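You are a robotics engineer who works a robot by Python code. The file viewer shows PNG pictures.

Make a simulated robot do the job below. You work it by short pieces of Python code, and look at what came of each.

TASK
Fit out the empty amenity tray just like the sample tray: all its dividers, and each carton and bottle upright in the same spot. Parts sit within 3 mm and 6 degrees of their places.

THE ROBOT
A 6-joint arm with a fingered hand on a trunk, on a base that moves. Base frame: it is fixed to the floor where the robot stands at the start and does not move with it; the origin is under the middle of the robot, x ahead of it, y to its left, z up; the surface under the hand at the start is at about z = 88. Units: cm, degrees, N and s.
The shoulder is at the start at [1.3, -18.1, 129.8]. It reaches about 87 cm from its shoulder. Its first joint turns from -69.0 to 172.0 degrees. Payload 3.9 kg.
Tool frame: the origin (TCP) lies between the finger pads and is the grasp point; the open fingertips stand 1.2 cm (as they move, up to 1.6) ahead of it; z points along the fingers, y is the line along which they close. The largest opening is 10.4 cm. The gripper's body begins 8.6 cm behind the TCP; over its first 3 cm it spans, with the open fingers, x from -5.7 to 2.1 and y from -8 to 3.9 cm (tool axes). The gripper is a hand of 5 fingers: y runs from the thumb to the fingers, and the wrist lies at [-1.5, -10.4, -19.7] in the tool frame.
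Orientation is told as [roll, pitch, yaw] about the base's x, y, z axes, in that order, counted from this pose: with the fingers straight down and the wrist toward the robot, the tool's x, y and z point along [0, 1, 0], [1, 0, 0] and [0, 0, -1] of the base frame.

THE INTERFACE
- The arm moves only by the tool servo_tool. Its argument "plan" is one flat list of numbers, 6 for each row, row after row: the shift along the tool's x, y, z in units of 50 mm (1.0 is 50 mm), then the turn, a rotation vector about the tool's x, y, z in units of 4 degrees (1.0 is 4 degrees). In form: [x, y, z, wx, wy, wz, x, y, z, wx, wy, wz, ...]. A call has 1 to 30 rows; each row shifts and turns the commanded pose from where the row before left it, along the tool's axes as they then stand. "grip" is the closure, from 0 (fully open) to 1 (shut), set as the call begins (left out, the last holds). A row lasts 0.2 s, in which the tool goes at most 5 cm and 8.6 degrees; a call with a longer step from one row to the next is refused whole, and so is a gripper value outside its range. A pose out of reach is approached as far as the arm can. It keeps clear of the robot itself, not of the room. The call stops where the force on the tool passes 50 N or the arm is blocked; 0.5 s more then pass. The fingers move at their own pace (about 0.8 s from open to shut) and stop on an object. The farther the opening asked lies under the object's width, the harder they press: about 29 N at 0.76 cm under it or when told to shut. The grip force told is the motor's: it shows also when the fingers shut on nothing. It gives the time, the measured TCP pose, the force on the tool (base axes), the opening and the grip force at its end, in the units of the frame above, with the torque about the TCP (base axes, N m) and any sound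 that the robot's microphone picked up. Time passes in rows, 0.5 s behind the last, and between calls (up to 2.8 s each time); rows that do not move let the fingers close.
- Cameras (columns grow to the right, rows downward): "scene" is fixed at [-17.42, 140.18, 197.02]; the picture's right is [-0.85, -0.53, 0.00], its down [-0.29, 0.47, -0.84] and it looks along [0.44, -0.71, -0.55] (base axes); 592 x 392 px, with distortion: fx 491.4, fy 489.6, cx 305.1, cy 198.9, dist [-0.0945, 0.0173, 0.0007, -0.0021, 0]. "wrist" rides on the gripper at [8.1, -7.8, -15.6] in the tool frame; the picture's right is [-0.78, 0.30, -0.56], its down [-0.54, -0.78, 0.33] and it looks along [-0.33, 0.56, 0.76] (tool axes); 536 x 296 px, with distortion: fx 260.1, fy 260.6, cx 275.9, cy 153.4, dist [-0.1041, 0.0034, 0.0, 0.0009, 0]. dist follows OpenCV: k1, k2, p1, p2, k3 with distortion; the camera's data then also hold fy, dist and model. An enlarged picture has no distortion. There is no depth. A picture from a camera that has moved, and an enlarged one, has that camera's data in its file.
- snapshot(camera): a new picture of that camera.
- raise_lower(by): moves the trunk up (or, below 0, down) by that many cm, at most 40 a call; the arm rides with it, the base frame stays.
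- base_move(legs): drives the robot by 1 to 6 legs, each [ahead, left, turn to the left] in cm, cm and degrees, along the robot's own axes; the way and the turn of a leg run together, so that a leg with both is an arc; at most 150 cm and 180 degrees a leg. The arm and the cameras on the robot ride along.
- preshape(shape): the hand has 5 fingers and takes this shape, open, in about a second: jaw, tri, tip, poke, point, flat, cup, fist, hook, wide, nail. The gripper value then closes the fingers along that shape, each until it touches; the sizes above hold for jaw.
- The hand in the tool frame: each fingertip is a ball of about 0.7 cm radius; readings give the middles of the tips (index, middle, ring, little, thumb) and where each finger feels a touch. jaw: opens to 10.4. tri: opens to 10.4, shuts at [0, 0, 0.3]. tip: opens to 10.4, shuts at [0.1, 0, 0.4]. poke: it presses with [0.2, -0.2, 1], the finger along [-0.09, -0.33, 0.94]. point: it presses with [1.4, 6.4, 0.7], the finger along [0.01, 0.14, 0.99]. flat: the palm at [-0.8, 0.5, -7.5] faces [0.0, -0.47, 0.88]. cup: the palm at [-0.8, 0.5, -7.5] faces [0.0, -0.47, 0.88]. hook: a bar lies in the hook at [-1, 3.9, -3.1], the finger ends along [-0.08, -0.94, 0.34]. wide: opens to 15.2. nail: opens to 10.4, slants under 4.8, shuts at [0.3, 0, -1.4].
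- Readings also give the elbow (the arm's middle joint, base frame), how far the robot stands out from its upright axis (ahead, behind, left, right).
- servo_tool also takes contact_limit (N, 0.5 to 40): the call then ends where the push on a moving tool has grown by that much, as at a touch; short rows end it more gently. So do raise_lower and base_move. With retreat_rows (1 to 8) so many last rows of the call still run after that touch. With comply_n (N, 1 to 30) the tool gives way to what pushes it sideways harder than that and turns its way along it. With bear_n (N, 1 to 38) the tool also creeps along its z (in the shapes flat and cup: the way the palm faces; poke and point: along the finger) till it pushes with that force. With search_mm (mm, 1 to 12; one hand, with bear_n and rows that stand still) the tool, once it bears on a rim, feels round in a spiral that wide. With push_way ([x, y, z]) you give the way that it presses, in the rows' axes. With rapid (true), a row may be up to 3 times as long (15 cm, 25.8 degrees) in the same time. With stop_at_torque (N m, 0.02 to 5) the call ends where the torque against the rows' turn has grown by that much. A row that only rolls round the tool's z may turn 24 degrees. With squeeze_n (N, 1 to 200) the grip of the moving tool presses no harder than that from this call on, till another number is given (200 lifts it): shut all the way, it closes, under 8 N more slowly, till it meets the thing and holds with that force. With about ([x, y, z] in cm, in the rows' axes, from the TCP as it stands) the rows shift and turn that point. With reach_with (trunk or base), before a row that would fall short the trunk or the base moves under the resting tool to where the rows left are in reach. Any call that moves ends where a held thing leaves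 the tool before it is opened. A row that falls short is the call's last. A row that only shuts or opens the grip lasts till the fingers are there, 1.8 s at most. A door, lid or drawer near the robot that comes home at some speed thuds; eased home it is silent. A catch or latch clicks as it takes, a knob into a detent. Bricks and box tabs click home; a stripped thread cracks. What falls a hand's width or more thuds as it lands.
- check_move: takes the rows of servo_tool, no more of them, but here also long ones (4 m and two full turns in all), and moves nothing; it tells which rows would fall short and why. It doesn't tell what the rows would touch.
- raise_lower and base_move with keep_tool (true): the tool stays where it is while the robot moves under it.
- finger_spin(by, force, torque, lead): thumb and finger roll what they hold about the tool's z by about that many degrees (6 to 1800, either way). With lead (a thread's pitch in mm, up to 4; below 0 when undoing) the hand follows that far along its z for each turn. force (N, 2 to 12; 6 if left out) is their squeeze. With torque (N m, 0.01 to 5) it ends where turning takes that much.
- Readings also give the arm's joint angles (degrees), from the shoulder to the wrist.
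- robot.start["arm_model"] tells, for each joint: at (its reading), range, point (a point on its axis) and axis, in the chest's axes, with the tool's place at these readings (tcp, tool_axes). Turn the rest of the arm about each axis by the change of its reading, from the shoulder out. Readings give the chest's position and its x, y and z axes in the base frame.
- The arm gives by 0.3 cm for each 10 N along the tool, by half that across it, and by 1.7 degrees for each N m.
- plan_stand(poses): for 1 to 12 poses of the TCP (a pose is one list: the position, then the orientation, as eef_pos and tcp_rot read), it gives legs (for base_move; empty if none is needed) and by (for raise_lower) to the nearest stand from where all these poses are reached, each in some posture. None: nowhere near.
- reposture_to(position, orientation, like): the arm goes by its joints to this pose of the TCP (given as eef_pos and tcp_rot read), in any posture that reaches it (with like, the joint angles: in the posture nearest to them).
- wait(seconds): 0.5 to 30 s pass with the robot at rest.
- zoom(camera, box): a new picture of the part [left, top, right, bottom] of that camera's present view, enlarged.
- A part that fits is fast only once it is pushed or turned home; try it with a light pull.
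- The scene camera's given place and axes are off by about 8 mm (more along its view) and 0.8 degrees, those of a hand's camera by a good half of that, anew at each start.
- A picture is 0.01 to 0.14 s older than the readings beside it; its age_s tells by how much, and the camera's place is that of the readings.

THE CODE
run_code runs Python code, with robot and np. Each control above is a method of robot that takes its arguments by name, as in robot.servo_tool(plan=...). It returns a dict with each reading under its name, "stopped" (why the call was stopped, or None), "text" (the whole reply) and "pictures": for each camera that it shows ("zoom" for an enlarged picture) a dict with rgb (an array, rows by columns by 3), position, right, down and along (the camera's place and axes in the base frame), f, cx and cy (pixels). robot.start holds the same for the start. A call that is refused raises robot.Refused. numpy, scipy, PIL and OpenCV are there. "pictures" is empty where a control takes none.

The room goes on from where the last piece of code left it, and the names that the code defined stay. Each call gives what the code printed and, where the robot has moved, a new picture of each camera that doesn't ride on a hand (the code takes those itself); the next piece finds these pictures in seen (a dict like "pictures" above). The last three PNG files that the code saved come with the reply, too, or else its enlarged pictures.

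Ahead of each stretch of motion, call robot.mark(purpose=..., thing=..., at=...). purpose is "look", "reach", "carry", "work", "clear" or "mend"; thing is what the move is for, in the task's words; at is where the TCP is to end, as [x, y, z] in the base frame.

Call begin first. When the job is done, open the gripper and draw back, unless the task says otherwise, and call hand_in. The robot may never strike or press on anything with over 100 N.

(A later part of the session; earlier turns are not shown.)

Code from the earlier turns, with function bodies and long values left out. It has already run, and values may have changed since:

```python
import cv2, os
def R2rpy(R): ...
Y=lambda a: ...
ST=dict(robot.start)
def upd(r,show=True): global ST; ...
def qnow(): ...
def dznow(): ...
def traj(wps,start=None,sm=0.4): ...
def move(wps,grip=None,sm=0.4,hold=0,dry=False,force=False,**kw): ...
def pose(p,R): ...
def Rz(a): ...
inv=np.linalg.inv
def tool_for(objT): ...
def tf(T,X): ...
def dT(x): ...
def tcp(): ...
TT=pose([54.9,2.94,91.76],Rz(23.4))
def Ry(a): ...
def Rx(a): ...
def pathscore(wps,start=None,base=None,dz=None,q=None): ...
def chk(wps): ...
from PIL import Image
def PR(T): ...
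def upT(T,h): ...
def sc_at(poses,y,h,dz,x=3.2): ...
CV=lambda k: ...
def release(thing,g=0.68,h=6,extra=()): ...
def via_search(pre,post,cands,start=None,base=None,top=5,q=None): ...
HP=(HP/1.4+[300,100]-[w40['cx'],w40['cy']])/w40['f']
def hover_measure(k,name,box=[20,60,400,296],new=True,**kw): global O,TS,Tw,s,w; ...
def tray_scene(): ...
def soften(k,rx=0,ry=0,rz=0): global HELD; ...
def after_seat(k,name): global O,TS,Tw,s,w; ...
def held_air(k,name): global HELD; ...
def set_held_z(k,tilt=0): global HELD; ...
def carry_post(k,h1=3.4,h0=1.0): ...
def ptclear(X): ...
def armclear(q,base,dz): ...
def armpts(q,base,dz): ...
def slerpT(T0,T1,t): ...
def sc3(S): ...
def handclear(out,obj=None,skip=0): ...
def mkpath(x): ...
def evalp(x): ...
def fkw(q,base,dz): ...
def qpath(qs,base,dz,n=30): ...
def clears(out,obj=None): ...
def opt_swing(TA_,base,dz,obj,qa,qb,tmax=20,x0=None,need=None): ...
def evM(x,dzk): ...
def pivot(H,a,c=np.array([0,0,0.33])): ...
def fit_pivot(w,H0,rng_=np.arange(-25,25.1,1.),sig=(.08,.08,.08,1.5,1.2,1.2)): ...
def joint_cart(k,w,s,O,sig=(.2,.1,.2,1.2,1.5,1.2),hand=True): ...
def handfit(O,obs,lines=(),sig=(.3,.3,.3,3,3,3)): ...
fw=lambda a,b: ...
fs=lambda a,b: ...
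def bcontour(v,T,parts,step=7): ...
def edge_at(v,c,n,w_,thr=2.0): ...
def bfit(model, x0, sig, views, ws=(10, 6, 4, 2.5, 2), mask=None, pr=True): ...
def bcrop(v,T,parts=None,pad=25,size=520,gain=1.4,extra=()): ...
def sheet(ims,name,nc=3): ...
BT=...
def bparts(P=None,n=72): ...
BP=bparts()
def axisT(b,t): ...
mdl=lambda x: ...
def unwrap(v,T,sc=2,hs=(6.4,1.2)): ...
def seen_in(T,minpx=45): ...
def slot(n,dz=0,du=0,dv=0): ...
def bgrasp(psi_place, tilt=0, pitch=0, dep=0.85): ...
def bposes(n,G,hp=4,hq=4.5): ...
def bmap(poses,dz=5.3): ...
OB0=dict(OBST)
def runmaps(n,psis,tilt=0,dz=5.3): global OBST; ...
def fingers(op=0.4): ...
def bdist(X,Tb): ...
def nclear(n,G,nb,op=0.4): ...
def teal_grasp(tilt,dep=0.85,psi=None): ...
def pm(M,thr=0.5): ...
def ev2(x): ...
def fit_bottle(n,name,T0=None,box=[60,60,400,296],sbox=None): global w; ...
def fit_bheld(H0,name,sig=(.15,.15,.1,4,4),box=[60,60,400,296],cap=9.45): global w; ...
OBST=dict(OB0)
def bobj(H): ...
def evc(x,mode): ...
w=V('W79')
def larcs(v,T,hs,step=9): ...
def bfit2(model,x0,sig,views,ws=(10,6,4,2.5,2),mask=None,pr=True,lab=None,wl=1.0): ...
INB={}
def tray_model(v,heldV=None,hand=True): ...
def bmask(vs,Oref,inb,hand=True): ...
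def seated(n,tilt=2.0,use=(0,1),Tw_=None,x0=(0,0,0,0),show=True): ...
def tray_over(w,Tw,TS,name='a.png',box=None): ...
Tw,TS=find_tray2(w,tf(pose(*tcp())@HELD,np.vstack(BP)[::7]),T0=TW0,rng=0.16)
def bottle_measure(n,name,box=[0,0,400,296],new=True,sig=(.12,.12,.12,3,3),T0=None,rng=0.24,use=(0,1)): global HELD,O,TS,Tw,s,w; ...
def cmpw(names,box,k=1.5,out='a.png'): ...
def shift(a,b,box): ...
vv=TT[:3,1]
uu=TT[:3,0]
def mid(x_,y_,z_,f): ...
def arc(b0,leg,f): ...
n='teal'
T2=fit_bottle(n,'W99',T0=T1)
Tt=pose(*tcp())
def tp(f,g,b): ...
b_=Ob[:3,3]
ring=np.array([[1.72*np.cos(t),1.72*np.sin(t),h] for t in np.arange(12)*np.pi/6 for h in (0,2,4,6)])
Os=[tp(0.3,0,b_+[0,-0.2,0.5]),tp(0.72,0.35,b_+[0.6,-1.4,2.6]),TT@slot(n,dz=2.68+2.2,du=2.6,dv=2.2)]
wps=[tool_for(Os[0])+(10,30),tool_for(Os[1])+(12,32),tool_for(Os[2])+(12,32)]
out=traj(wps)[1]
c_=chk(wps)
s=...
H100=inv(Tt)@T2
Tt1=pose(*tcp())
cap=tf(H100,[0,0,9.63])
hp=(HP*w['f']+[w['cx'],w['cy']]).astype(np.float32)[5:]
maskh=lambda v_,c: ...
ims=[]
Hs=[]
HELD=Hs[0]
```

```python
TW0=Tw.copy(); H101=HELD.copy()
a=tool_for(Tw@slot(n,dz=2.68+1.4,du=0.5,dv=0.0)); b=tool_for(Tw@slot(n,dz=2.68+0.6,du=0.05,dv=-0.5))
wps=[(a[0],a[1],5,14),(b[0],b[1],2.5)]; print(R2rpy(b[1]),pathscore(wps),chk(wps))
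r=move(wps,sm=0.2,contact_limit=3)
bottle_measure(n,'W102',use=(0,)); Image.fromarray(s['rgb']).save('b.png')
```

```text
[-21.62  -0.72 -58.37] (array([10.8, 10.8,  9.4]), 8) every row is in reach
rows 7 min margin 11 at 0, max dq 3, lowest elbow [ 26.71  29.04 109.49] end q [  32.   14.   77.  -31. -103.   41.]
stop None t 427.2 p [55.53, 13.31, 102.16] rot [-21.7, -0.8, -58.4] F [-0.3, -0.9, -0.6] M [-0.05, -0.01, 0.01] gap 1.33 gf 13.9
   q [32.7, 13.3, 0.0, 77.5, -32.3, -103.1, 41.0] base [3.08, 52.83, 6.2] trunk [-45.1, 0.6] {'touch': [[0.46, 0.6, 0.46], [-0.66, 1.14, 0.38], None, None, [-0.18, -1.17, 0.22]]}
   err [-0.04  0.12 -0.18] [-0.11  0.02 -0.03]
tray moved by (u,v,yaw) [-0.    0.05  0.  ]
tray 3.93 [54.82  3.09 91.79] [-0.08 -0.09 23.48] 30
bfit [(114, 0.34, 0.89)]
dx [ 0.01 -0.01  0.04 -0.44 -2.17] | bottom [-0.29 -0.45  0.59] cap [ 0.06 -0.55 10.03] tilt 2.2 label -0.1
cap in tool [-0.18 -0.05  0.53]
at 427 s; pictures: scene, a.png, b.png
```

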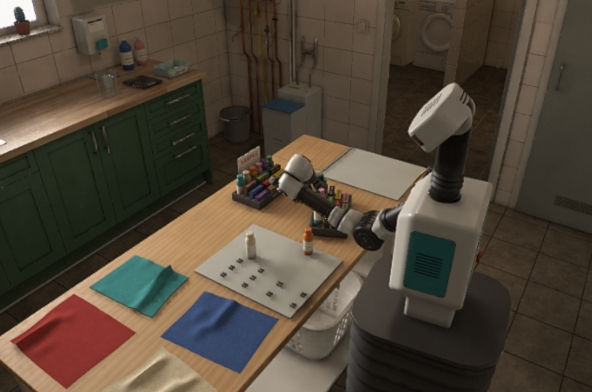

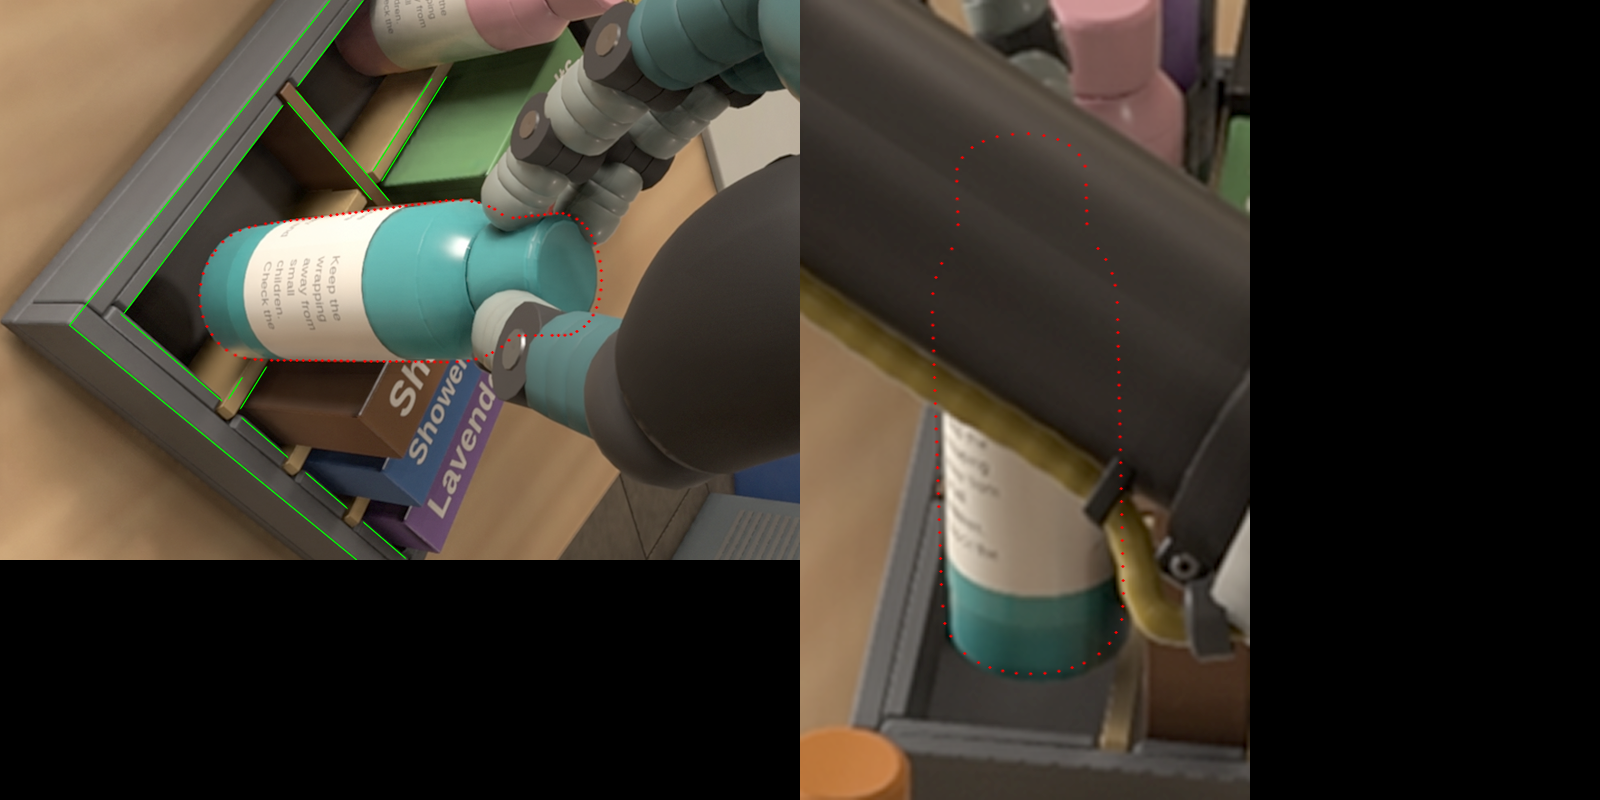

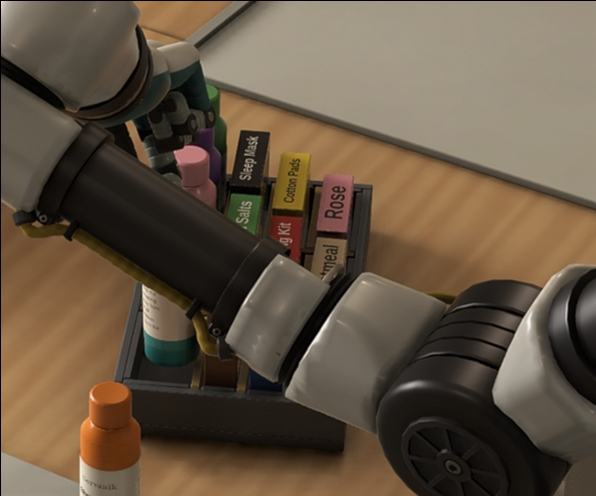

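```python
_bmask=bmask; XOCC=[]
def bmask(vs,Oref,inb,hand=True):
    m=_bmask(vs,Oref,inb,hand)
    for v_ in vs:
        if not v_.get('wr'): v_['occ']+= [np.array(P_,np.float32) for P_ in XOCC]
    return m
XOCC=[[(0,0),(160,0),(230,220),(596,250),(596,496),(290,400),(202,356),(190,314),(140,280),(0,200)]]
bottle_measure(n,'W103',use=(0,1),sig=(.15,.15,.15,3,3))
for b_ in ([1205,985,1285,1075],[1290,950,1350,990],[1400,975,1530,1040]): print(shift('W102','W103',b_))
```

```text
tray moved by (u,v,yaw) [-0.01  0.06 -0.01]
tray 3.93 [54.82  3.09 91.79] [-0.07 -0.08 23.48] 31
bfit [(111, 0.67, 0.86), (41, 0.26, 0.95)]
dx [ 0.13  0.12 -0.19 -0.28  0.27] | bottom [-0.39 -0.51  0.4 ] cap [-0.08 -0.66  9.84] tilt 2.1 label -0.1
cap in tool [-0.26  0.04  0.77]
(np.float64(0.0), np.float64(0.0), 0.99)
(np.float64(-0.0), np.float64(-0.0), 1.0)
(np.float64(-0.0), np.float64(-0.0), 1.0)
at 427 s; pictures: a.png
```

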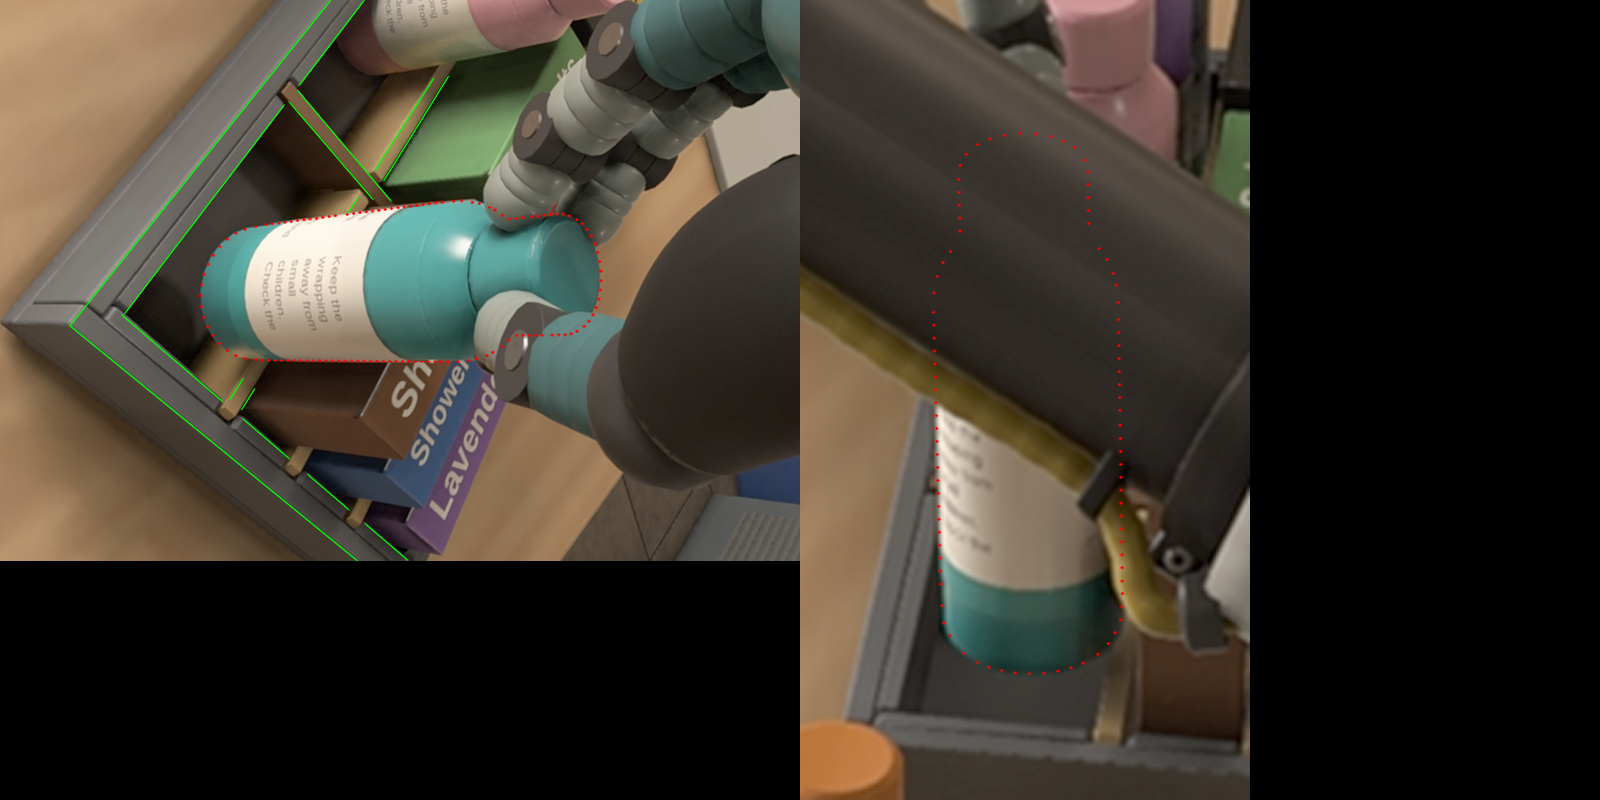

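```python
a=tool_for(Tw@slot(n,dz=2.68+0.35,du=0.07,dv=-0.45)); b=tool_for(Tw@slot(n,dz=2.1,du=0.07,dv=-0.45)); c=tool_for(Tw@slot(n,dz=0.6,du=0.05,dv=-0.08))
wps=[(a[0],a[1],2,7),(b[0],b[1],2.5),(c[0],c[1],2.5)]; print(tcp()[0],a[0],R2rpy(b[1]),pathscore(wps))
r=move(wps,sm=0.2,contact_limit=3)
XOCC=[]; bottle_measure(n,'W104',use=(0,),sig=(.1,.1,.1,3,3)); Image.fromarray(s['rgb']).save('b.png')
```

```text
[ 55.41  13.43 102.24] [ 55.45  13.69 102.22] [-19.78  -1.81 -58.39] (array([12.3, 11.5,  8. ]), 9)
rows 8 min margin 12 at 0, max dq 1, lowest elbow [ 25.18  29.57 108.22] end q [ 29.  13.  78. -31. -99.  45.]
stop None t 429.3 p [55.35, 14.0, 99.86] rot [-20.0, -1.7, -58.4] F [0.3, 0.2, -0.4] M [0.02, 0.01, -0.02] gap 1.33 gf 14.1
   q [29.9, 12.3, 0.0, 77.5, -32.6, -99.8, 44.5] base [3.09, 52.83, 6.2] trunk [-45.1, 0.6] {'touch': [[0.5, 0.55, 0.51], [-0.68, 1.29, 0.42], None, None, [-0.15, -1.1, 0.28]]}
   err [ 0.06 -0.02  0.07] [-0.02  0.24 -0.02]
tray moved by (u,v,yaw) [0.   0.05 0.01]
tray 3.93 [54.96  2.99 91.74] [-0.1  -0.04 23.49] 30
bfit [(101, 0.56, 0.86)]
dx [-0.07 -0.06  0.1   0.2  -0.48] | bottom [-0.04 -0.06 -2.02] cap [ 0.09 -0.04  7.43] tilt 0.8 label -0.1
cap in tool [-0.22 -0.01  0.64]
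at 429 s; pictures: scene, a.png, b.png
```

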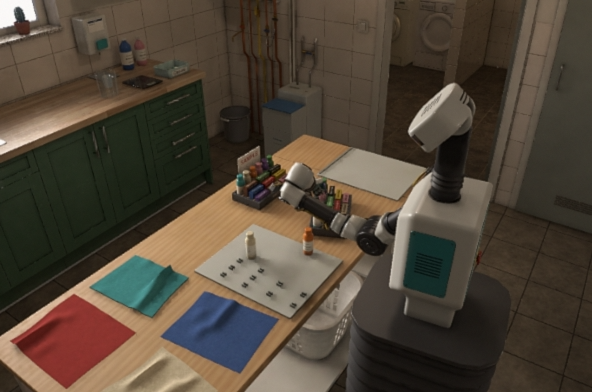

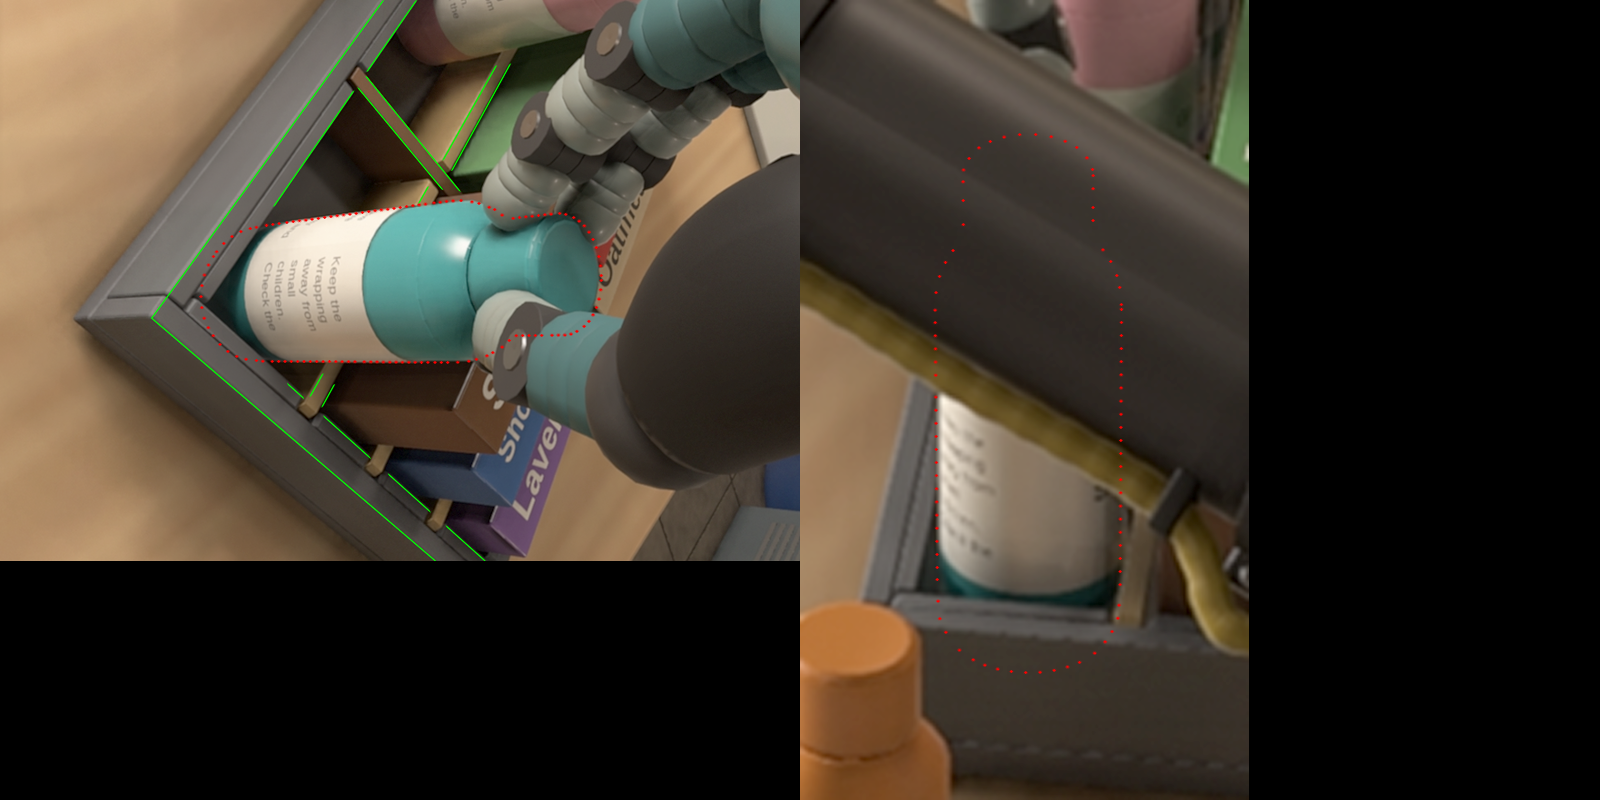

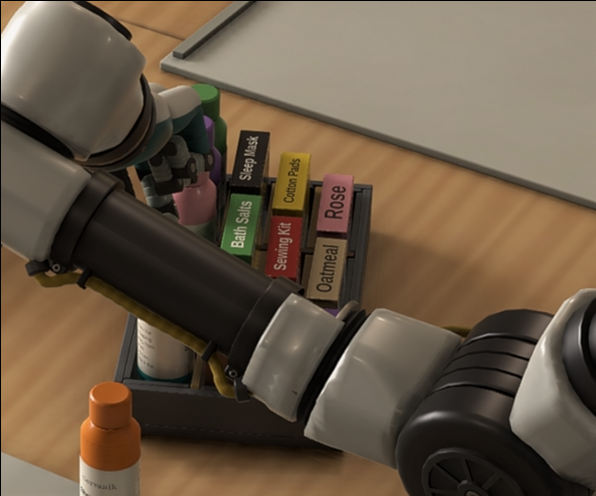

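```python
p,R=tcp(); d=0.07*vv+0.0*uu
r=move([(p+d+[0,0,-0.4],R,1.5),(p+d+[0,0,-1.2],R,1.3)],sm=0.2,contact_limit=2.0)
bottle_measure(n,'W105',use=(0,),sig=(.1,.1,.1,2,2)); _=seated(n,tilt=1.5,use=(0,),show=False)
```

```text
rows 6 min margin 16 at 0, max dq 1, lowest elbow [ 25.03  29.69 108.08] end q [ 29.  13.  76. -31. -98.  46.]
stop stopped in row 5: the force on the tool changed by as much as was asked; the commanded pose now lies on the row's line, as far along as the tool got t 430.9 p [55.23, 13.94, 99.29] rot [-20.0, -1.7, -58.4] F [0.4, 1.0, -1.3] M [-0.01, -0.01, -0.03] gap 1.34 gf 13.9
   q [29.2, 12.3, 0.0, 77.6, -32.5, -99.4, 44.9] base [3.09, 52.83, 6.2] trunk [-45.1, 0.6] {'touch': [[0.49, 0.58, 0.51], [-0.78, 1.28, 0.48], None, None, [-0.17, -1.08, 0.21]]}
   err [-0.15 -0.01  0.81] [ 0.05 -0.07  0.06]
tray moved by (u,v,yaw) [0.   0.03 0.03]
tray 3.87 [54.96  3.01 91.85] [-0.04  0.09 23.39] 30
bfit [(97, 0.4, 0.81)]
dx [-0.02 -0.04  0.1   0.49  0.27] | bottom [-0.15 -0.05 -2.51] cap [-0.1   0.05  6.93] tilt 0.7 label -0.1
cap in tool [-0.23 -0.04  0.54]
bfit [(90, 0.46, 0.82)]
wrist foot [0.08 0.13] cap [-0.3  -0.11]
at 431 s; pictures: scene, a.png
```

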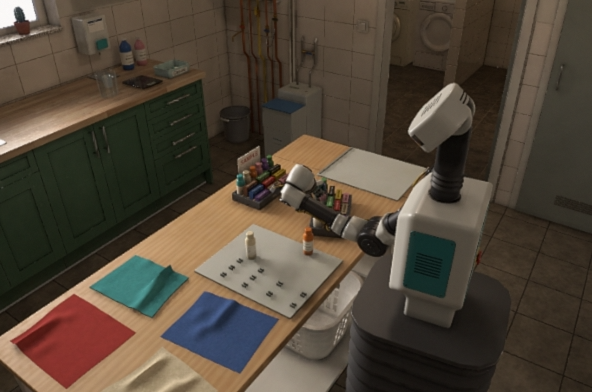

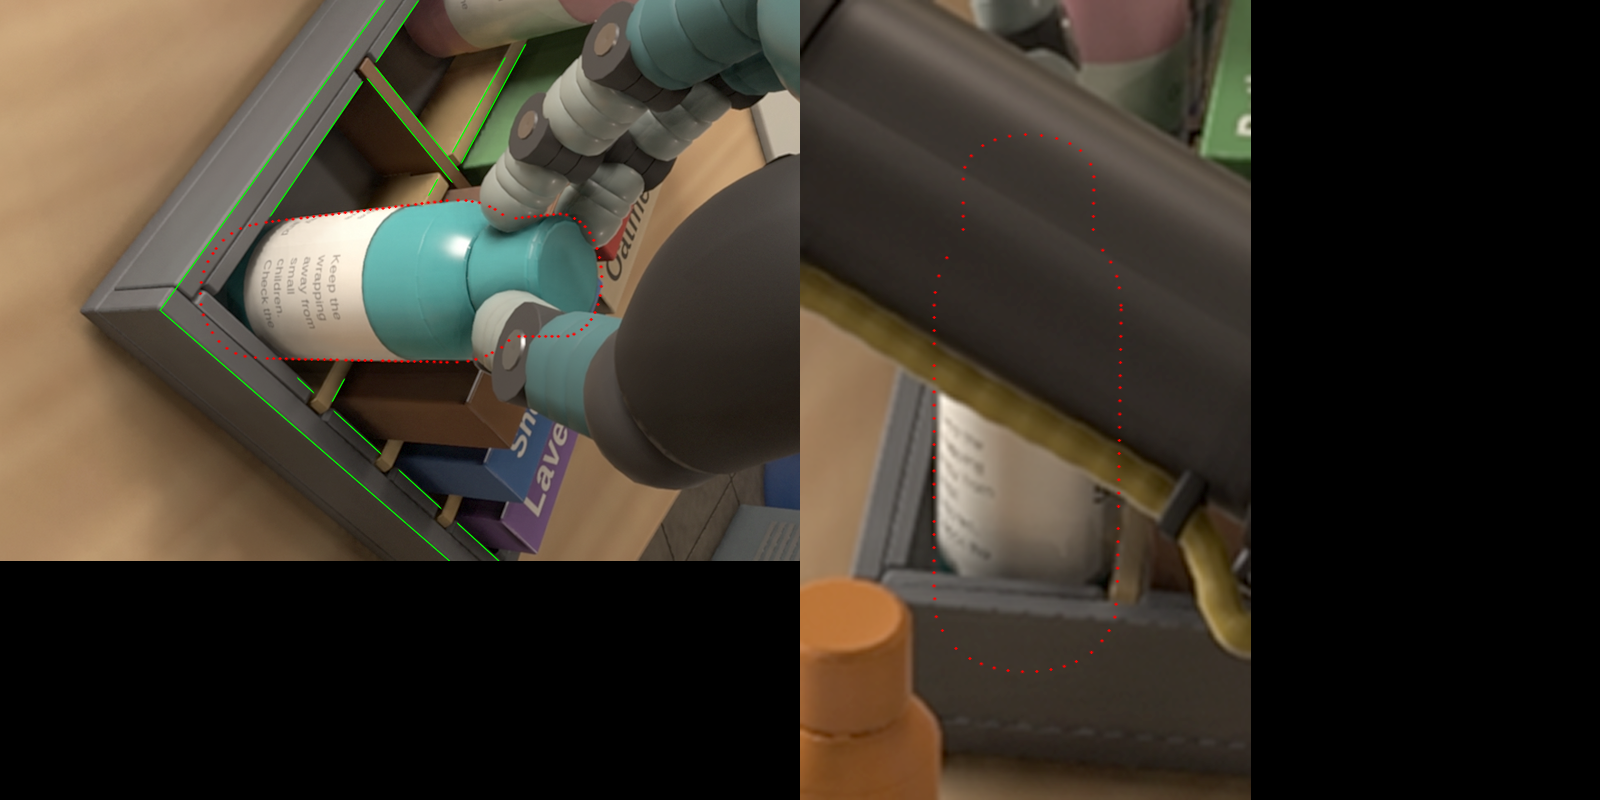

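```python
XOCC=[[(0,0),(160,0),(230,240),(596,270),(596,496),(0,496),(0,380),(196,384),(196,352),(134,316),(0,230)]]
_=seated(n,tilt=0.3,use=(1,)); XOCC=[]
_=seated(n,tilt=0.3,use=(0,),show=False)
for k_ in ('pink','purple'): _=seated(k_,tilt=0.01,use=(0,),show=False)
```

```text
bfit [(21, 0.15, 0.9)]
scene foot [-0.18 -0.24] cap [-0.18 -0.24]
bfit [(95, 0.66, 0.68)]
wrist foot [-0.23 -0.08] cap [-0.22 -0.06]
bfit [(106, 0.51, 0.9)]
wrist foot [-0.07 -0.12] cap [-0.07 -0.12]
bfit [(66, 0.39, 0.8)]
wrist foot [0.05 0.16] cap [0.05 0.16]
at 431 s; pictures: a.png
```

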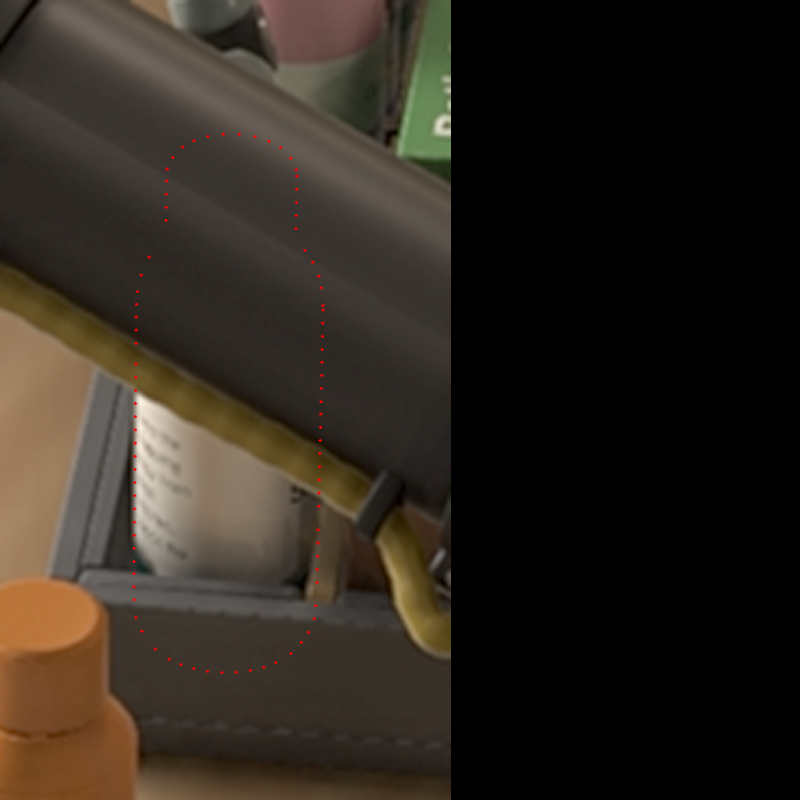

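```python
p,R=tcp(); d=0.2*uu+0.08*vv
r=move([(p+d+[0,0,0.12],R,1.0),(p+d+[0,0,-0.4],R,1.2)],sm=0.2,contact_limit=2.0)
bottle_measure(n,'W106',use=(0,),sig=(.1,.1,.1,1,1))
XOCC=[[(0,0),(160,0),(230,240),(596,270),(596,496),(0,496),(0,380),(196,384),(196,352),(134,316),(0,230)]]
_=seated(n,tilt=0.3,show=False); XOCC=[]
```

```text
rows 5 min margin 16 at 0, max dq 1, lowest elbow [ 25.12  29.71 108.14] end q [ 29.  13.  76. -32. -98.  46.]
stop stopped in row 5: the force on the tool changed by as much as was asked; the commanded pose now lies on the row's line, as far along as the tool got t 432.3 p [55.32, 14.03, 99.2] rot [-20.1, -1.9, -58.5] F [-0.7, -0.3, 0.4] M [0.0, 0.04, -0.02] gap 1.34 gf 13.8
   q [29.6, 11.9, 0.0, 77.0, -32.9, -99.2, 45.0] base [3.08, 52.83, 6.2] trunk [-45.1, 0.6] {'touch': [[0.54, 0.61, 0.5], [-0.78, 1.18, 0.41], None, None, [-0.19, -1.06, 0.28]]}
   err [-0.07  0.    0.4 ] [-0.21 -0.06  0.03]
tray moved by (u,v,yaw) [0.01 0.07 0.07]
tray 3.79 [54.91  3.   91.96] [ 0.03  0.15 23.46] 31
bfit [(90, 0.37, 0.68)]
dx [ 0.07  0.03 -0.01 -0.37 -0.04] | bottom [ 0.03  0.13 -2.54] cap [0.09 0.18 6.91] tilt 0.5 label -0.1
cap in tool [-0.29 -0.02  0.58]
bfit [(85, 0.63, 0.75)]
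wrist foot [-0.    0.11] cap [-0.02  0.09]
bfit [(21, 0.22, 0.9)]
scene foot [-0.03 -0.24] cap [-0.02 -0.24]
at 432 s; pictures: scene, a.png
```

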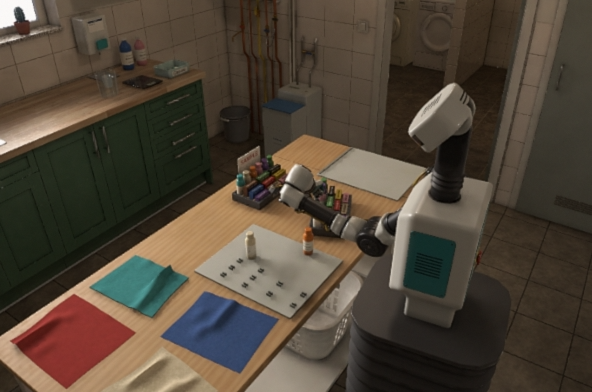

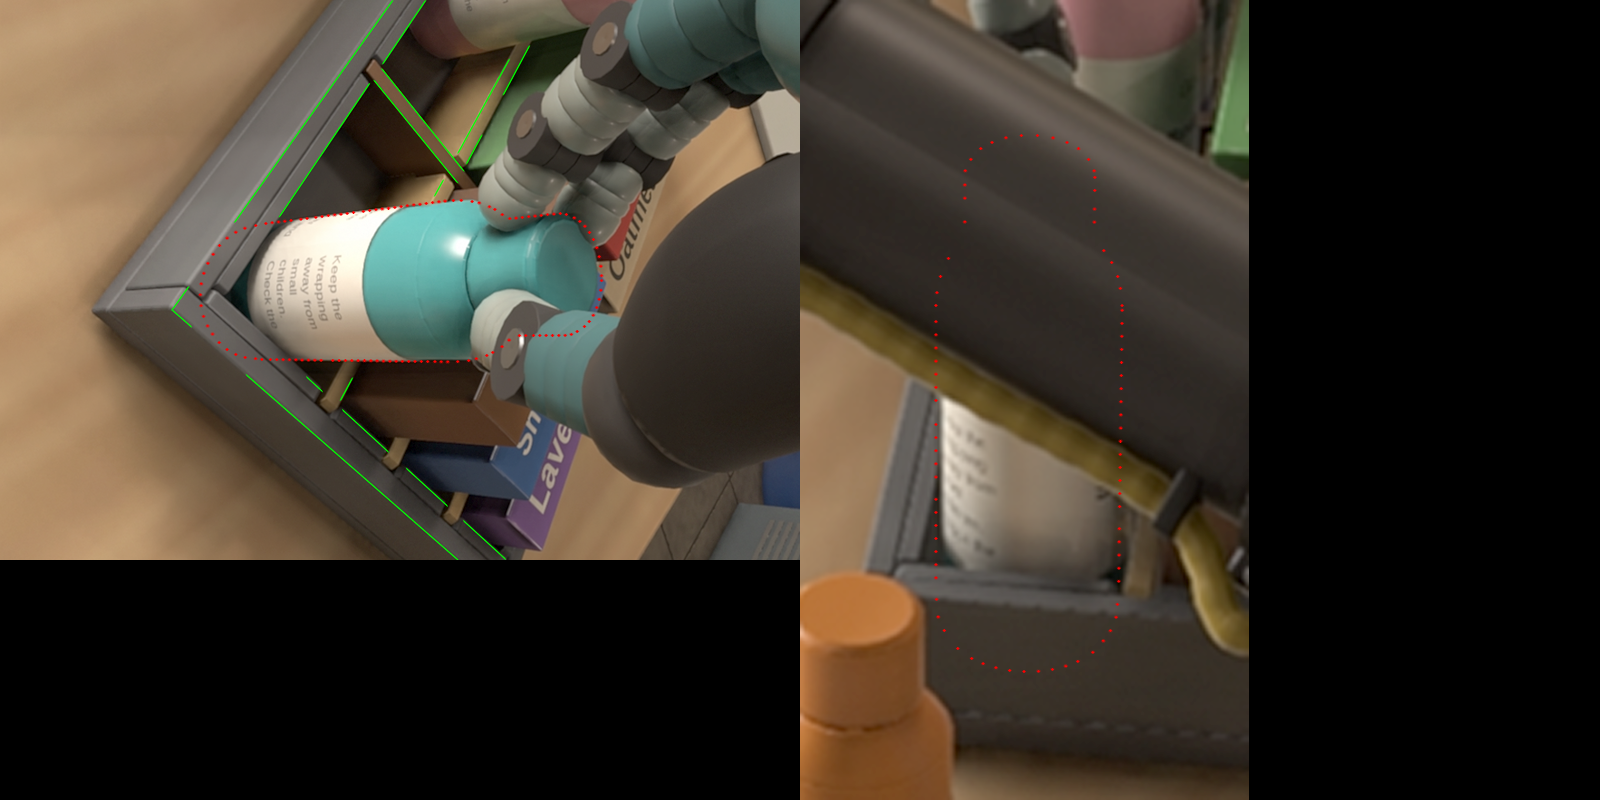

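```python
INB['teal']=slot('teal',0,-0.03,0.05); OBST['teal_in']=tf(TT@INB['teal'],[0,0,10.48])
base=ST['robot x, y, heading']; n='cream'
for psi in (-20,-16,-12,-6,0):
    for tilt in (-24,-18,-12,-6):
        G=bgrasp(psi,tilt); a,b=bposes(n,G)
        print(psi,tilt,'pick',round(sc_at(a,base[1],base[2],dznow(),base[0]),2),'place',round(sc_at(b,base[1],base[2],dznow(),base[0]),2),'nclear',round(nclear(n,G,['teal']),2),R2rpy(a[0][1]).round(0))
```

```text
-20 -24 pick 0.95 place 2.56 nclear 0.34 [-24.   0. 119.]
-20 -18 pick 0.8 place 2.37 nclear 0.45 [-18.   0. 119.]
-20 -12 pick -9 place 2.17 nclear 0.55 [-12.   0. 119.]
-20 -6 pick -9 place 1.99 nclear 0.66 [ -6.   0. 119.]
-16 -24 pick 0.81 place 2.49 nclear 0.5 [-24.   0. 123.]
-16 -18 pick 0.3 place 2.29 nclear 0.64 [-18.   0. 123.]
-16 -12 pick -9 place 2.1 nclear 0.74 [-12.   0. 123.]
-16 -6 pick -9 place 1.93 nclear 0.85 [ -6.   0. 123.]
-12 -24 pick 0.69 place 2.41 nclear 0.67 [-24.   0. 127.]
-12 -18 pick -9 place 2.21 nclear 0.83 [-18.   0. 127.]
-12 -12 pick -9 place 2.03 nclear 0.93 [-12.   0. 127.]
-12 -6 pick -9 place 1.87 nclear 1.03 [ -6.   0. 127.]
-6 -24 pick -9 place 2.28 nclear 0.95 [-24.   0. 133.]
-6 -18 pick -9 place 2.1 nclear 1.11 [-18.  -0. 133.]
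-6 -12 pick -9 place 1.93 nclear 1.21 [-12.   0. 133.]
-6 -6 pick -9 place 1.79 nclear 1.31 [ -6.   0. 133.]
0 -24 pick -9 place 2.14 nclear 1.24 [-24.   0. 139.]
0 -18 pick -9 place 1.98 nclear 1.39 [-18.   0. 139.]
0 -12 pick -9 place 1.84 nclear 1.48 [-12.   0. 139.]
0 -6 pick -9 place 1.72 nclear 1.58 [ -6.   0. 139.]
at 432 s; pictures: none, as the robot has not moved
```

```python
G=bgrasp(-18,-22); ST.pop('_T',None); p,R=tcp(); a,b=bposes(n,G); print(sc_at(a,base[1],base[2],dznow(),base[0]))
Hv=upT(BT[n]@G,3.3); print(Hv[:3,3],R2rpy(Hv[:3,:3]))
pre=[(p+[0,0,0.01],R,0.03),(p+[0,0,2.2],R,10),(p+[0,0,4.3],R,18)]; post=[PR(Hv)]
cands=[[(np.array([x_,y_,z_]),Y(ya)@Rx(pt)@Ry(tl))] for x_,y_ in ((61,26),(63,22),(59,30)) for z_ in (105,) for ya in (20,45) for tl in (-22,-10,0) for pt in (-12,0,12)]
res=via_search(pre,post,cands)
print(clears(traj(pre+list(res[0][3])+post)[1]).round(1)); print(qnow())
```

```text
0.8237480836624187
[ 66.14  38.85 102.1 ] [-22.    0.  121.1]
(0.91, 29, [9.1, 5.1, 7.5]) [([61, 26, 105], [-22.0, 0.0, 20.0])]
(0.91, 29, [9.1, 5.1, 7.5]) [([61, 26, 105], [-22.0, 0.0, 45.0])]
(0.91, 29, [9.1, 5.1, 7.5]) [([63, 22, 105], [-22.0, 0.0, 20.0])]
(0.91, 29, [9.1, 5.1, 7.5]) [([63, 22, 105], [-22.0, 0.0, 45.0])]
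(0.91, 29, [9.1, 5.1, 7.5]) [([59, 30, 105], [-22.0, 0.0, 20.0])]
[0.3 0.3 0.7 1.9 3.1 3.6 4.3 5.2 6.3 7.  7.  7.  7.2 7.5 7.8 8.1 8.2 7.2 6.2 5.3 4.5 3.7 3.1 2.6 2.3 2.1 1.9 1.9 2. ]
[ 29.6  11.9  77.  -32.9 -99.2  45. ]
at 432 s; pictures: none, as the robot has not moved
```

```python
via=[(np.array([61,25,104.]),Y(30)@Ry(-21))]
r=release('teal bottle',g=0.68,h=4.0)
robot.mark(purpose="reach",thing="cream bottle",at=list(map(float,(BT[n]@G)[:3,3])))
c_=chk(via+[PR(Hv)]); print(c_,pathscore(via+[PR(Hv)]),clears(traj(via+[PR(Hv)])[1]).round(1))
if c_.startswith('every'):
    r=move(via+[PR(Hv)],grip=0.56)
    T1=fit_bottle(n,'W107')
    s=tray_scene(); Image.fromarray(s['rgb']).save('b.png')
    _=seated('teal',tilt=0.01,use=(1,),show=False)
```

```text
rows 6 min margin 12 at 5, max dq 2, lowest elbow [ 25.13  29.71 108.15] end q [  31.   14.   81.  -32. -103.   42.]
stop None t 434.6 p [55.34, 14.23, 103.13] rot [-20.1, -1.9, -58.5] F [0.5, 0.7, -0.1] M [0.02, 0.0, 0.02] gap 3.41 gf 0.0
   q [32.3, 12.4, 0.0, 80.2, -33.3, -103.7, 41.3] base [3.08, 52.83, 6.2] trunk [-45.1, 0.6] {}
   err [ 0.02  0.2  -0.07] [0. 0. 0.]
every row is in reach (array([ 9.1,  5.1, 10.1]), 26) [2.7 3.  3.3 3.8 4.6 5.4 5.9 6.4 7.  7.1 7.2 7.5 7.7 8.  8.3 7.2 6.1 5.1 4.2 3.4 2.7 2.2 2.  1.9 1.9 2. ]
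rows 26 min margin 9 at 25, max dq 8, lowest elbow [ 22.01  29.18 106.32] end q [  56.   11.   50.   50. -106. -116.]
stop None t 440.6 p [66.19, 38.83, 102.15] rot [-22.2, -0.4, 121.0] F [-1.2, 0.3, -0.2] M [-0.01, -0.01, 0.0] gap 4.54 gf 0.0
   q [56.5, 10.3, 0.0, 50.4, 50.3, -106.0, -115.9] base [3.08, 52.83, 6.2] trunk [-45.1, 0.6] {}
   err [ 0.05 -0.02  0.05] [ 0.45  0.03 -0.1 ]
bfit [(115, 0.79, 0.68)]
wrist: d [-0.2  -0.11  0.07] at [66.07 38.77 88.92] pic-eef [ 0.09 -0.07  0.16]
tray moved by (u,v,yaw) [0.01 0.08 0.1 ]
bfit [(97, 0.69, 0.96)]
scene foot [-0.1  -0.04] cap [-0.1  -0.04]
at 441 s; pictures: scene, a.png, b.png
```

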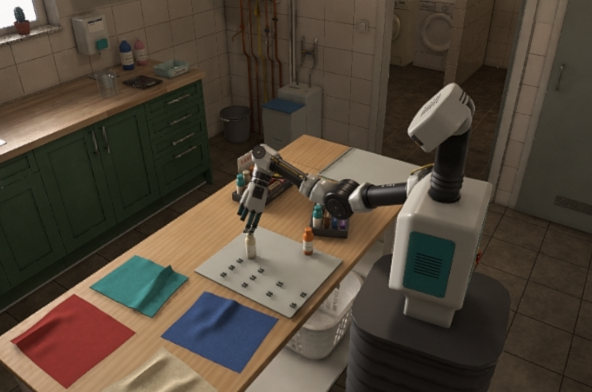

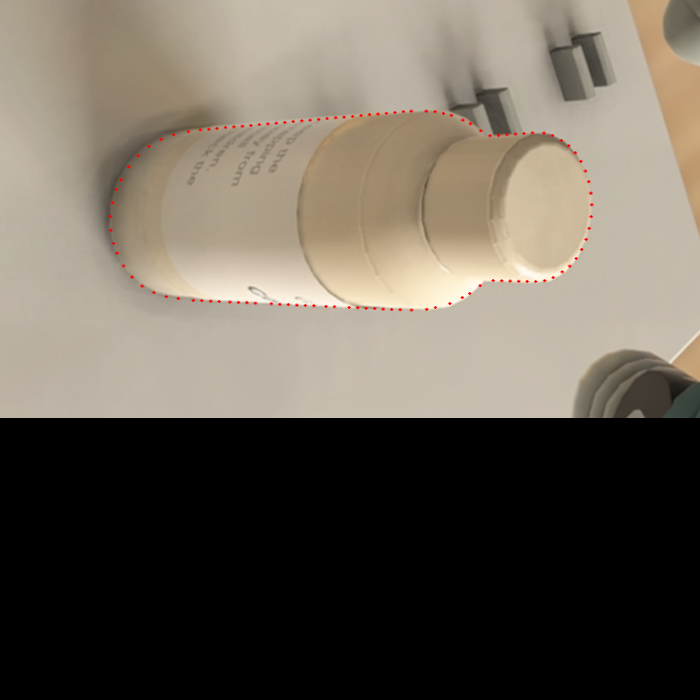

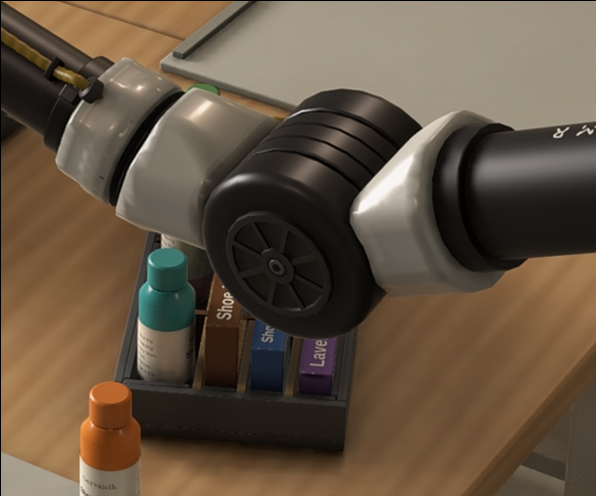

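```python
Pk=T1@G; p,R=tcp(); wps=[(Pk[:3,3]+[0,0,1.6],Pk[:3,:3],8),(Pk[:3,3],Pk[:3,:3],6)]; print(chk(wps))
r=move(wps,grip=0.56,sm=0.2,contact_limit=5)
T2=fit_bottle(n,'W108',T0=T1); Tt=pose(*tcp()); cc=tf(inv(Tt)@T2,[0,0,9.63]); print('cap in tool',cc.round(2))
if abs(cc[0])<0.25 and abs(cc[1])<0.3 and abs(cc[2]-0.35)<0.3:
    r=upd(robot.servo_tool(plan=[0]*12,grip=1.0,squeeze_n=12))
    HELD=fit_bheld(inv(Tt)@T2,'W109')
```

```text
every row is in reach
rows 4 min margin 10 at 0, max dq 2, lowest elbow [ 35.14  32.13 118.82] end q [  55.   10.   46.   49. -102. -120.]
stop None t 442.5 p [65.87, 38.74, 98.9] rot [-22.2, 0.2, 120.9] F [-1.0, 0.0, -0.2] M [0.0, -0.03, 0.01] gap 4.54 gf 0.1
   q [54.7, 9.9, 0.0, 47.5, 49.0, -102.5, -119.3] base [3.09, 52.83, 6.2] trunk [-45.1, 0.6] {}
   err [-0.06 -0.    0.03] [-0.07 -0.27 -0.2 ]
bfit [(130, 0.8, 0.67)]
wrist: d [-0.05 -0.1   0.08] at [66.01 38.67 88.99] pic-eef [ 0.02 -0.09  0.09]
cap in tool [ 0.03 -0.05  0.38]
stop None t 444.3 p [65.88, 38.72, 98.93] rot [-22.2, 0.2, 120.9] F [0.4, -0.1, 0.2] M [0.01, 0.03, 0.0] gap 1.7 gf 6.6
   q [54.8, 9.9, 0.0, 47.4, 49.0, -102.5, -119.3] base [3.08, 52.83, 6.2] trunk [-45.1, 0.6] {'touch': [[0.54, 0.65, 0.46], None, None, None, [0.04, -1.47, 0.32]]}
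bfit [(93, 0.53, 0.73)]
held d [ 0.14 -0.03  0.06 -0.31  1.42] cap in tool [ 0.01 -0.16  0.52] axis [ 0.03 -0.    1.  ]
at 444 s; pictures: scene, a.png
```

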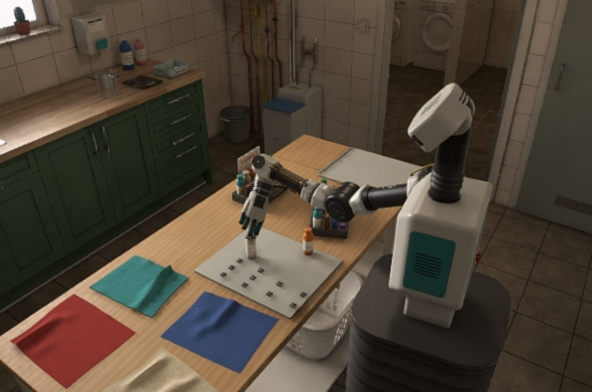

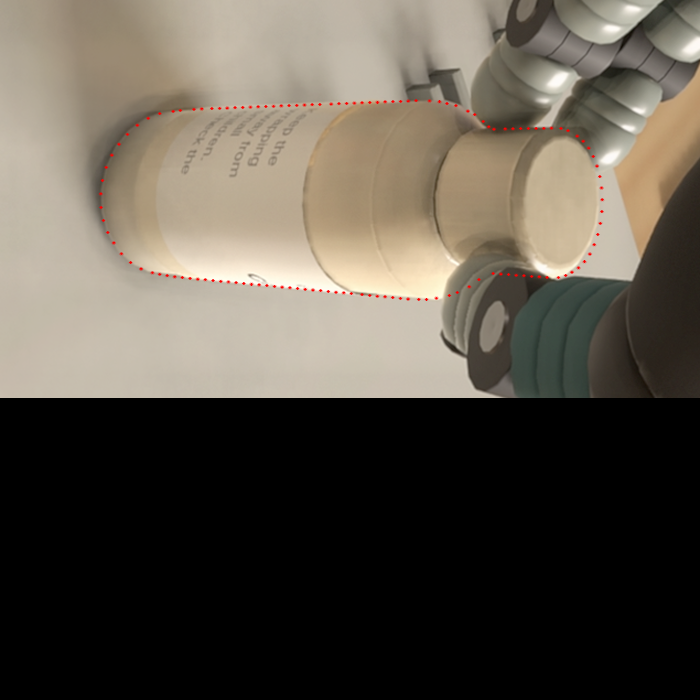

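```python
r=upd(robot.wait(seconds=0.6))
HELD=fit_bheld(HELD,'W110')
OBST.pop('cream',None); OB0.pop('cream',None)
ST.pop('_T',None); p,R=tcp(); Ob=pose(*tcp())@HELD
yaw0=np.degrees(np.arctan2(Ob[1,0],Ob[0,0])); dyaw=((23.4+180)-yaw0)%360-360; print(yaw0,dyaw)
a=tool_for(TT@slot(n,dz=2.68+1.8,du=4.2,dv=-0.1)); print(a[0])
pre=[(p+[0,0,3],R,12)]; post=[a]
cands=[[mid(x_,y_,93.2,f)] for x_,y_ in ((65,25),(66,20),(64,22)) for f in (0.5,0.65)]
res=via_search(pre,post,cands,top=3)
for r_ in res[:2]: print(clears(traj(pre+list(r_[3])+post)[1],bobj(HELD)).round(1))
```

```text
stop None t 444.9 p [65.88, 38.72, 98.91] rot [-22.2, 0.2, 120.9] F [0.4, -0.7, 0.2] M [0.01, -0.01, -0.03] gap 1.58 gf 7.9
   q [54.8, 9.9, 0.0, 47.4, 49.0, -102.5, -119.3] base [3.09, 52.83, 6.2] trunk [-45.1, 0.6] {'touch': [[0.77, 0.85, 0.44], [-0.54, 0.96, 0.29], None, None, [0.08, -1.36, 0.28]]}
bfit [(94, 0.63, 0.68)]
held d [-0.14  0.01  0.06 -0.13 -0.73] cap in tool [ 0.07 -0.05  0.43] axis [0.01 0.   1.  ]
-17.520261364133233 -139.07973863586676
[ 60.37  11.85 103.43]
(1.04, 22, [10.4, 4.9, 11.4]) [([65.0, 25.1, 103.1], [-23.0, 0.0, 30.0])]
(1.04, 22, [10.4, 4.9, 11.4]) [([66.0, 20.1, 103.1], [-23.0, 0.0, 51.0])]
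(1.04, 22, [10.4, 4.9, 11.4]) [([66.0, 20.1, 103.1], [-23.0, 0.0, 30.0])]
[0.7 2.  3.  3.2 3.3 3.4 3.5 3.6 3.7 3.8 3.9 4.  4.1 4.2 4.2 4.3 4.3 4.4 3.  1.9 1.6 1.7]
[0.7 2.  3.  3.2 3.4 3.5 3.6 3.7 3.9 4.  4.1 4.2 4.3 4.3 4.3 4.4 3.8 2.9 2.2 1.7 1.6 1.7]
at 445 s; pictures: scene, a.png
```

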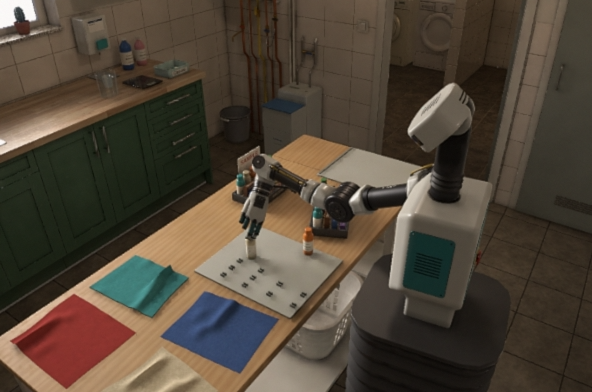

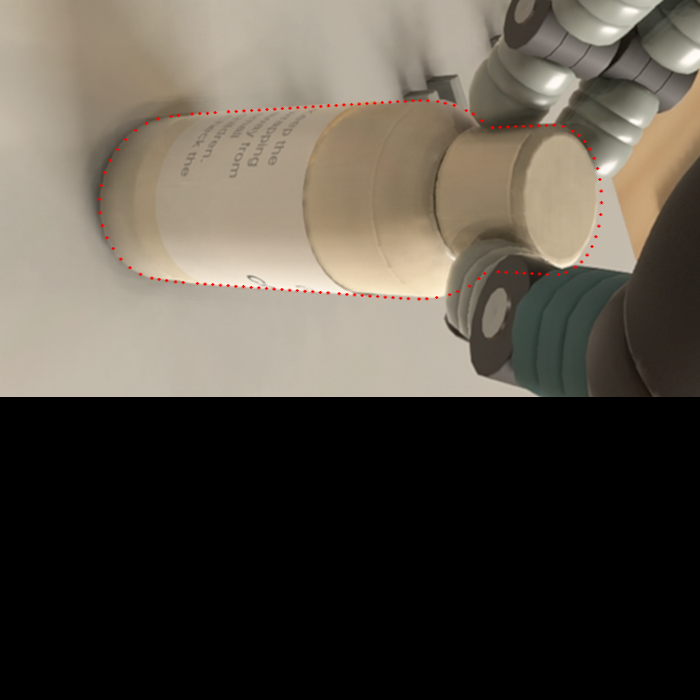

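```python
wps=[(p+[0,0,0.6],R,3),(p+[0,0,3],R,12),mid(65,23,93.4,0.6),a]
c_=chk(wps); print(c_,pathscore(wps),clears(traj(wps)[1],bobj(HELD)).round(1))
robot.mark(purpose="carry",thing="cream bottle",at=list(map(float,tool_for(TT@slot(n))[0])))
if c_.startswith('every'):
    r=move(wps); TW0=pose([54.9,2.95,91.75],Rz(23.42))
    bottle_measure(n,'W111',use=(0,),rng=0.32); tray_over(w,Tw,TS,'b.png',box=[400,600,1800,1575]); Image.fromarray(s['rgb']).save('c.png')
```

```text
every row is in reach (array([10.2,  4.7, 11.4]), 23) [0.2 1.1 2.3 3.1 3.3 3.4 3.5 3.6 3.7 3.9 4.  4.1 4.2 4.3 4.4 4.4 4.5 4.5 3.6 2.6 1.8 1.7 1.7]
rows 23 min margin 10 at 2, max dq 7, lowest elbow [ 23.65  25.35 108.38] end q [ 28.  21.  86. -11. -85.   9.]
stop None t 450.0 p [60.46, 11.87, 103.38] rot [-22.9, 0.4, -18.0] F [0.6, -0.3, -1.1] M [-0.01, 0.01, -0.02] gap 1.64 gf 12.2
   q [29.3, 20.0, 0.0, 85.9, -12.1, -85.8, 8.7] base [3.08, 52.83, 6.2] trunk [-45.1, 0.6] {'touch': [[0.71, 0.77, 0.45], [-0.65, 0.89, 0.38], None, None, [-0.04, -1.27, 0.3]]}
   err [ 0.09  0.02 -0.05] [0.11 0.24 0.18]
tray moved by (u,v,yaw) [0.   0.07 0.01]
tray 3.78 [54.81  2.91 91.73] [ 0.03  0.05 23.3 ] 15
bfit [(118, 0.68, 0.83)]
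dx [-0.04 -0.13  0.08  2.03 -1.53] | bottom [ 4.09 -0.41  1.95] cap [ 4.38 -0.09 11.39] tilt 2.6 label 0.1
cap in tool [ 0.15 -0.11  0.3 ]
at 450 s; pictures: scene, a.png, b.png, c.png
```

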